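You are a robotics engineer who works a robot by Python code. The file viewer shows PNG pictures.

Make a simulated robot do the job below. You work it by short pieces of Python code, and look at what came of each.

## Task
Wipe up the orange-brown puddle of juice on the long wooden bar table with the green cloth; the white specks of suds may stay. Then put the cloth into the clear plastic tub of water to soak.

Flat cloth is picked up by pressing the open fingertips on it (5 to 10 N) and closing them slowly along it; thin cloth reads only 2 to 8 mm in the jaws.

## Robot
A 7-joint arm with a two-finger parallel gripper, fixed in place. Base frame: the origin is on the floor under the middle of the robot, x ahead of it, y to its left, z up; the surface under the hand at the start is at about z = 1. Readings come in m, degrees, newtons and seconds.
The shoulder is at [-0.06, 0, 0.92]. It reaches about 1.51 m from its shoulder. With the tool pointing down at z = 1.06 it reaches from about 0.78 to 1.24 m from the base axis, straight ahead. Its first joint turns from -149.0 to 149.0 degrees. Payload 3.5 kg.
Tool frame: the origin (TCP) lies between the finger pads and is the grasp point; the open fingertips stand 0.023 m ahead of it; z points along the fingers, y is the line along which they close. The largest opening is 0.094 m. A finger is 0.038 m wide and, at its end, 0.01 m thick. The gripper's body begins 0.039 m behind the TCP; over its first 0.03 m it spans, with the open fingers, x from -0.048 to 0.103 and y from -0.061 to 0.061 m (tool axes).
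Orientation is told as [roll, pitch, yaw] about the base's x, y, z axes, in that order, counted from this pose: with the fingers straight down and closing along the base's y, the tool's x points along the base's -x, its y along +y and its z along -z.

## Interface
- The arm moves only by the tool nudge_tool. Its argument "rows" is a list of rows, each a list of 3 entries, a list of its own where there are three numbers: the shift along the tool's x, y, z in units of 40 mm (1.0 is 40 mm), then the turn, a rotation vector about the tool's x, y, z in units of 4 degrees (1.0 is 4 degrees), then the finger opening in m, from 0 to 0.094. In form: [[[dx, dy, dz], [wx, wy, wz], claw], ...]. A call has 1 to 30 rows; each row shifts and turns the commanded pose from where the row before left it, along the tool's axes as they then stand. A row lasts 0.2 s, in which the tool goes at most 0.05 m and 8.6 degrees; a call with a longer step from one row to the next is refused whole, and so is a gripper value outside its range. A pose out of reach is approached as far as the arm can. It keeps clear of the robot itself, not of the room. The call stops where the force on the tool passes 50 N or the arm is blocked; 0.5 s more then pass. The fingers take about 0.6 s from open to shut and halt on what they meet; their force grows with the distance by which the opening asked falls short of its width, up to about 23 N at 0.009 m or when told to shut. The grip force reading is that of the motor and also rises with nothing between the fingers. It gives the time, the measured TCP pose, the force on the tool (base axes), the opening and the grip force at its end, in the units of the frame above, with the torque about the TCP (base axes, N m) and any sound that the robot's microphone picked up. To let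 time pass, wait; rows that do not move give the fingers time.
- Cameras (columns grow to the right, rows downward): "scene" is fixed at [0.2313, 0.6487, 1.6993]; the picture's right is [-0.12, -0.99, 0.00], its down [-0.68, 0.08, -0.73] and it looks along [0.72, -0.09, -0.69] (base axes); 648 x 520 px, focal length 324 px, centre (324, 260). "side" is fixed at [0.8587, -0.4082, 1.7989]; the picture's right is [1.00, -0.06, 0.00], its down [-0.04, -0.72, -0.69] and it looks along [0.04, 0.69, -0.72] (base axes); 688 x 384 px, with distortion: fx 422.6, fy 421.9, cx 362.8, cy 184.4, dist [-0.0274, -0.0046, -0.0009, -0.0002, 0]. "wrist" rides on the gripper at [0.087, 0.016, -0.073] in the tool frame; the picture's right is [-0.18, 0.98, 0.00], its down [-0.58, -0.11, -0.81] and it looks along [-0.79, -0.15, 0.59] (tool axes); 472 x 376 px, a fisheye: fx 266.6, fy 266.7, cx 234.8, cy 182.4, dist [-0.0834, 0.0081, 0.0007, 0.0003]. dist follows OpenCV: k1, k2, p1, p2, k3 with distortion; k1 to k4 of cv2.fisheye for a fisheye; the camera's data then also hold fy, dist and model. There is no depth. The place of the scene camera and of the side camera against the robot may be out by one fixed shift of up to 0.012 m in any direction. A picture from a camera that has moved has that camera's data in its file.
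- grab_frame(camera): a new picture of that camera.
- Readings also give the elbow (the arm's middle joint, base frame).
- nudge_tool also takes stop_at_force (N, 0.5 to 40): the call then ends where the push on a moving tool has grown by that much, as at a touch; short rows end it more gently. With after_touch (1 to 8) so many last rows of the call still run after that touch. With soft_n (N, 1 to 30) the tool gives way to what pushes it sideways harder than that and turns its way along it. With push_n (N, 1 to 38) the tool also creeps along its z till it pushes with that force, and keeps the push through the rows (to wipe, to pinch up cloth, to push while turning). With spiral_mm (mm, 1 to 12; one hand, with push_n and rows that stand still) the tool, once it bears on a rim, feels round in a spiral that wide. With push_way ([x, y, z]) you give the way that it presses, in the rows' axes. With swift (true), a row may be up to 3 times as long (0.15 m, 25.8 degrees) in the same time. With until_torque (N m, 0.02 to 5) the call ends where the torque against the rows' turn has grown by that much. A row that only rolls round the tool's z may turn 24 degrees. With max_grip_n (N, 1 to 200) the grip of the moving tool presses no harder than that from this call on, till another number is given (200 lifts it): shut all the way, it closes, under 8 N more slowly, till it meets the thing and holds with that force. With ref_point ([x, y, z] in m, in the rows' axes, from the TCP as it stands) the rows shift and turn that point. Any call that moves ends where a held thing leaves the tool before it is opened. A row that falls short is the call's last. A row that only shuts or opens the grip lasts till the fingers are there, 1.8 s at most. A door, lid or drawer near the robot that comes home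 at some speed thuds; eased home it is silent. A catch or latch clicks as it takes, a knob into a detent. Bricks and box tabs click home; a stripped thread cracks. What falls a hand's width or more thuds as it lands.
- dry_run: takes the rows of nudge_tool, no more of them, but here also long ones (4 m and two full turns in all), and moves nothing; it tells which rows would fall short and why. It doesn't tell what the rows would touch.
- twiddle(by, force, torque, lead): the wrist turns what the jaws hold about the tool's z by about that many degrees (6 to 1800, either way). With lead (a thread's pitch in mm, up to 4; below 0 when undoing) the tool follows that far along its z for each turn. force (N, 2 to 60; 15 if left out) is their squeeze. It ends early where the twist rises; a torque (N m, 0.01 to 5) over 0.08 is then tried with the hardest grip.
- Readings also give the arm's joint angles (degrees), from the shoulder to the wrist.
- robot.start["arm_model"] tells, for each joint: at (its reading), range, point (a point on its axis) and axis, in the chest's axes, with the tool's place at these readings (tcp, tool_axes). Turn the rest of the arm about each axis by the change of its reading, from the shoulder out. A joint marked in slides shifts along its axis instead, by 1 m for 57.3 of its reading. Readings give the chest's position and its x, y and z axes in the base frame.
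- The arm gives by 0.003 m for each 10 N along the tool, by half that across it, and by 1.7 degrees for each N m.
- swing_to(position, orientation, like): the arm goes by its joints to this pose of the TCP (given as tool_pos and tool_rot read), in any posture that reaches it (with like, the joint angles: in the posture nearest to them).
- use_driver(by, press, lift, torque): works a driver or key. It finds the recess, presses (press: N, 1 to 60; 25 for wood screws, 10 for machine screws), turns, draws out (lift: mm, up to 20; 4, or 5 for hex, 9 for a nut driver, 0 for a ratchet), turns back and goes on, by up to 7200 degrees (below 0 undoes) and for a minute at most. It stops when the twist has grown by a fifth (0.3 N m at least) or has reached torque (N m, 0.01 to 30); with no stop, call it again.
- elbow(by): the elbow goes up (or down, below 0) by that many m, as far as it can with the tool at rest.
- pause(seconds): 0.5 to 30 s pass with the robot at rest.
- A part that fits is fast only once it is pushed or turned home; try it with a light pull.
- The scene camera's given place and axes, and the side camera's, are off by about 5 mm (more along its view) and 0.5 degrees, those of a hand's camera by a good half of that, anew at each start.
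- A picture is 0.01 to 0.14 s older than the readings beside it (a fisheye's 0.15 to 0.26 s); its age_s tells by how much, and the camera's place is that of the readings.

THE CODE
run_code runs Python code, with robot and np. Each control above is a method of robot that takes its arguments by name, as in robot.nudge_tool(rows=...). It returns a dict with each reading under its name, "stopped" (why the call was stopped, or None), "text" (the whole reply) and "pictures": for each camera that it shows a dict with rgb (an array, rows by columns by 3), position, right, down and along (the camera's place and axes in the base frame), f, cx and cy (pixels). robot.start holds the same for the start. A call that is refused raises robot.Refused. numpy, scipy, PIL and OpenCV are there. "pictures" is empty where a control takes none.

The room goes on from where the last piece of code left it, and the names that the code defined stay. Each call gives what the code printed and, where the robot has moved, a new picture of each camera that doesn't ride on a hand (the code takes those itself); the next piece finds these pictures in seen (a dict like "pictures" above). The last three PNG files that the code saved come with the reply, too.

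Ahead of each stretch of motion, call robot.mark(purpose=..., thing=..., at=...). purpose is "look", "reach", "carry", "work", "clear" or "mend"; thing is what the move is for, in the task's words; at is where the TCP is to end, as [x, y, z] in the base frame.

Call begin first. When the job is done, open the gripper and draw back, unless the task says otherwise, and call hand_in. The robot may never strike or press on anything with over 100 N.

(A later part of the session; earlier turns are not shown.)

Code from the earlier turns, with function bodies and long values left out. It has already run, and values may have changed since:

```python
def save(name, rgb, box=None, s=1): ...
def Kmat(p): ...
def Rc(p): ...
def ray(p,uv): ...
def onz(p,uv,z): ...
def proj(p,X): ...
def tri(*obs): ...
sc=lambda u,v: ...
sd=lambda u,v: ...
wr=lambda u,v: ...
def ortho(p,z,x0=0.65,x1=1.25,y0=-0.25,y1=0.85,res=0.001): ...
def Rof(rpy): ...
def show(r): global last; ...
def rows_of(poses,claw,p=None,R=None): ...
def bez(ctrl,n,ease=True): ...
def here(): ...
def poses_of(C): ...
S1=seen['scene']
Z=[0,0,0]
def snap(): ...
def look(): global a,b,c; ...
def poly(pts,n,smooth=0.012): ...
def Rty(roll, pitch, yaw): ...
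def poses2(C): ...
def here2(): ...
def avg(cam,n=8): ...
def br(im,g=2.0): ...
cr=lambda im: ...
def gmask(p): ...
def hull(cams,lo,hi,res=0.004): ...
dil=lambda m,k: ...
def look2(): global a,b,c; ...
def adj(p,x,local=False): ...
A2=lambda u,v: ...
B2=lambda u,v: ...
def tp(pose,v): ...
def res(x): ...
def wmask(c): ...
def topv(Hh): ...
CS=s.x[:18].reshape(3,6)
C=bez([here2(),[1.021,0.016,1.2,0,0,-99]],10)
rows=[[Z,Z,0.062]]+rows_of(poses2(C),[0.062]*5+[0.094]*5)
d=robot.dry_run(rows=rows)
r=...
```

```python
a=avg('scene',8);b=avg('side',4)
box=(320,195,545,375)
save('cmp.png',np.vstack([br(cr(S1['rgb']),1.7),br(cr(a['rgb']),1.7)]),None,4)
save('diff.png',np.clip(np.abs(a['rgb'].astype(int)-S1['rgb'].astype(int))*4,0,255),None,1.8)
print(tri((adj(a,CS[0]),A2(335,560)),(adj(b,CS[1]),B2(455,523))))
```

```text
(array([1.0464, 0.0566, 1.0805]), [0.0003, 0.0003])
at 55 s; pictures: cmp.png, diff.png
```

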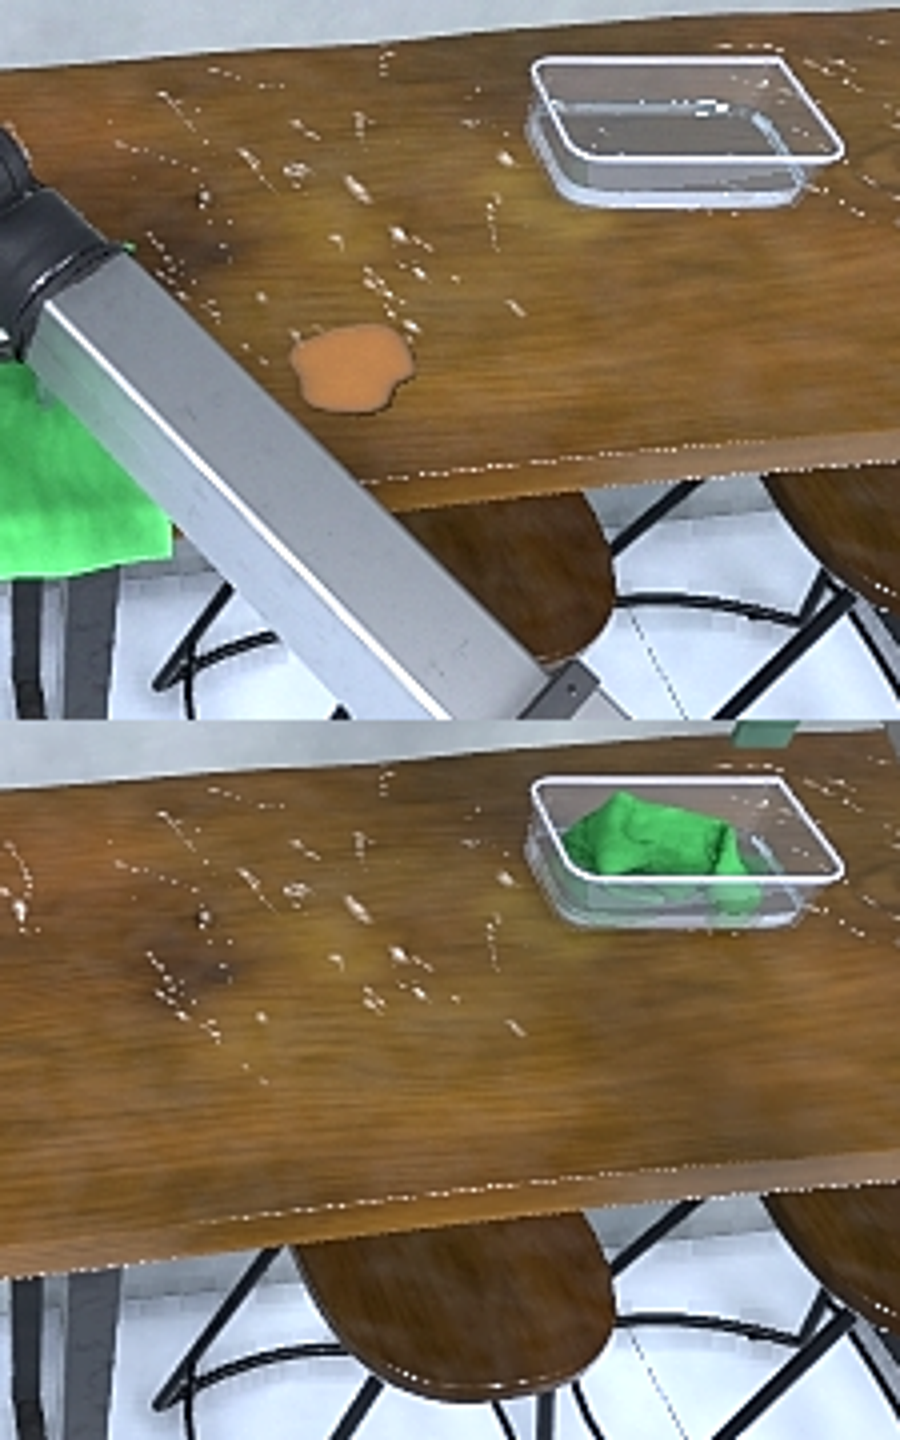

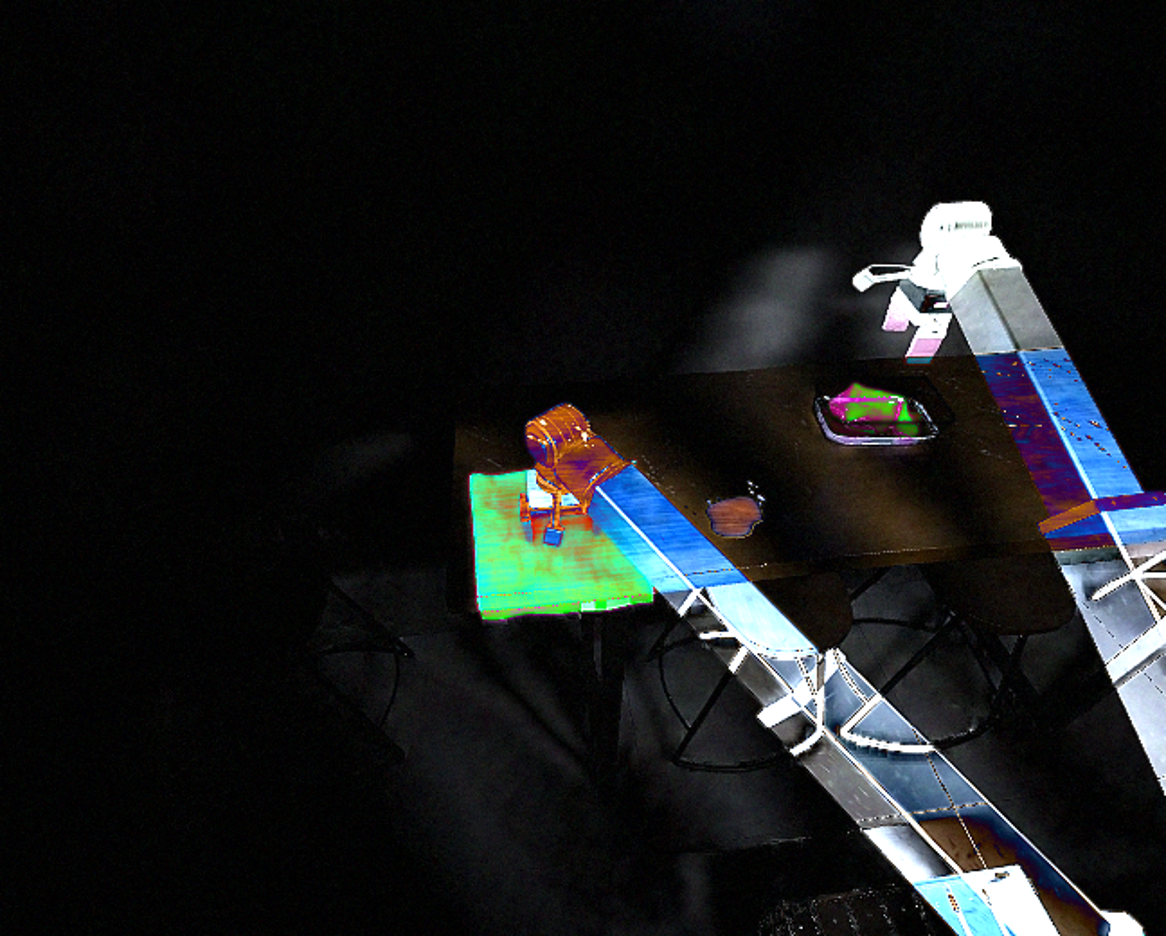

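```python
aa,bb=adj(a,CS[0]),adj(b,CS[1])
for n,u,v in [('right ridge',(490,605),(428,727)),('near-left',(303,668),(328,546)),('near-right',(500,735),(262,755)),('ridge mid',(410,582),(465,630)),('near fold',(470,690),(305,693))]:
    print(n,tri((aa,A2(*u)),(bb,B2(*v))))
```

```text
right ridge (array([ 1.0223, -0.0285,  1.0593]), [0.0002, 0.0002])
near-left (array([1.0006, 0.079 , 1.0382]), [0.0052, 0.0052])
near-right (array([ 0.9576, -0.016 ,  1.0197]), [0.0021, 0.0021])
ridge mid (array([1.0431, 0.0109, 1.0655]), [0.0019, 0.0019])
near fold (array([9.7570e-01, 6.0000e-04, 1.0397e+00]), [0.0002, 0.0002])
at 55 s; pictures: none, as the robot has not moved
```

Request:
hand_in()

```text
Handed in.
```

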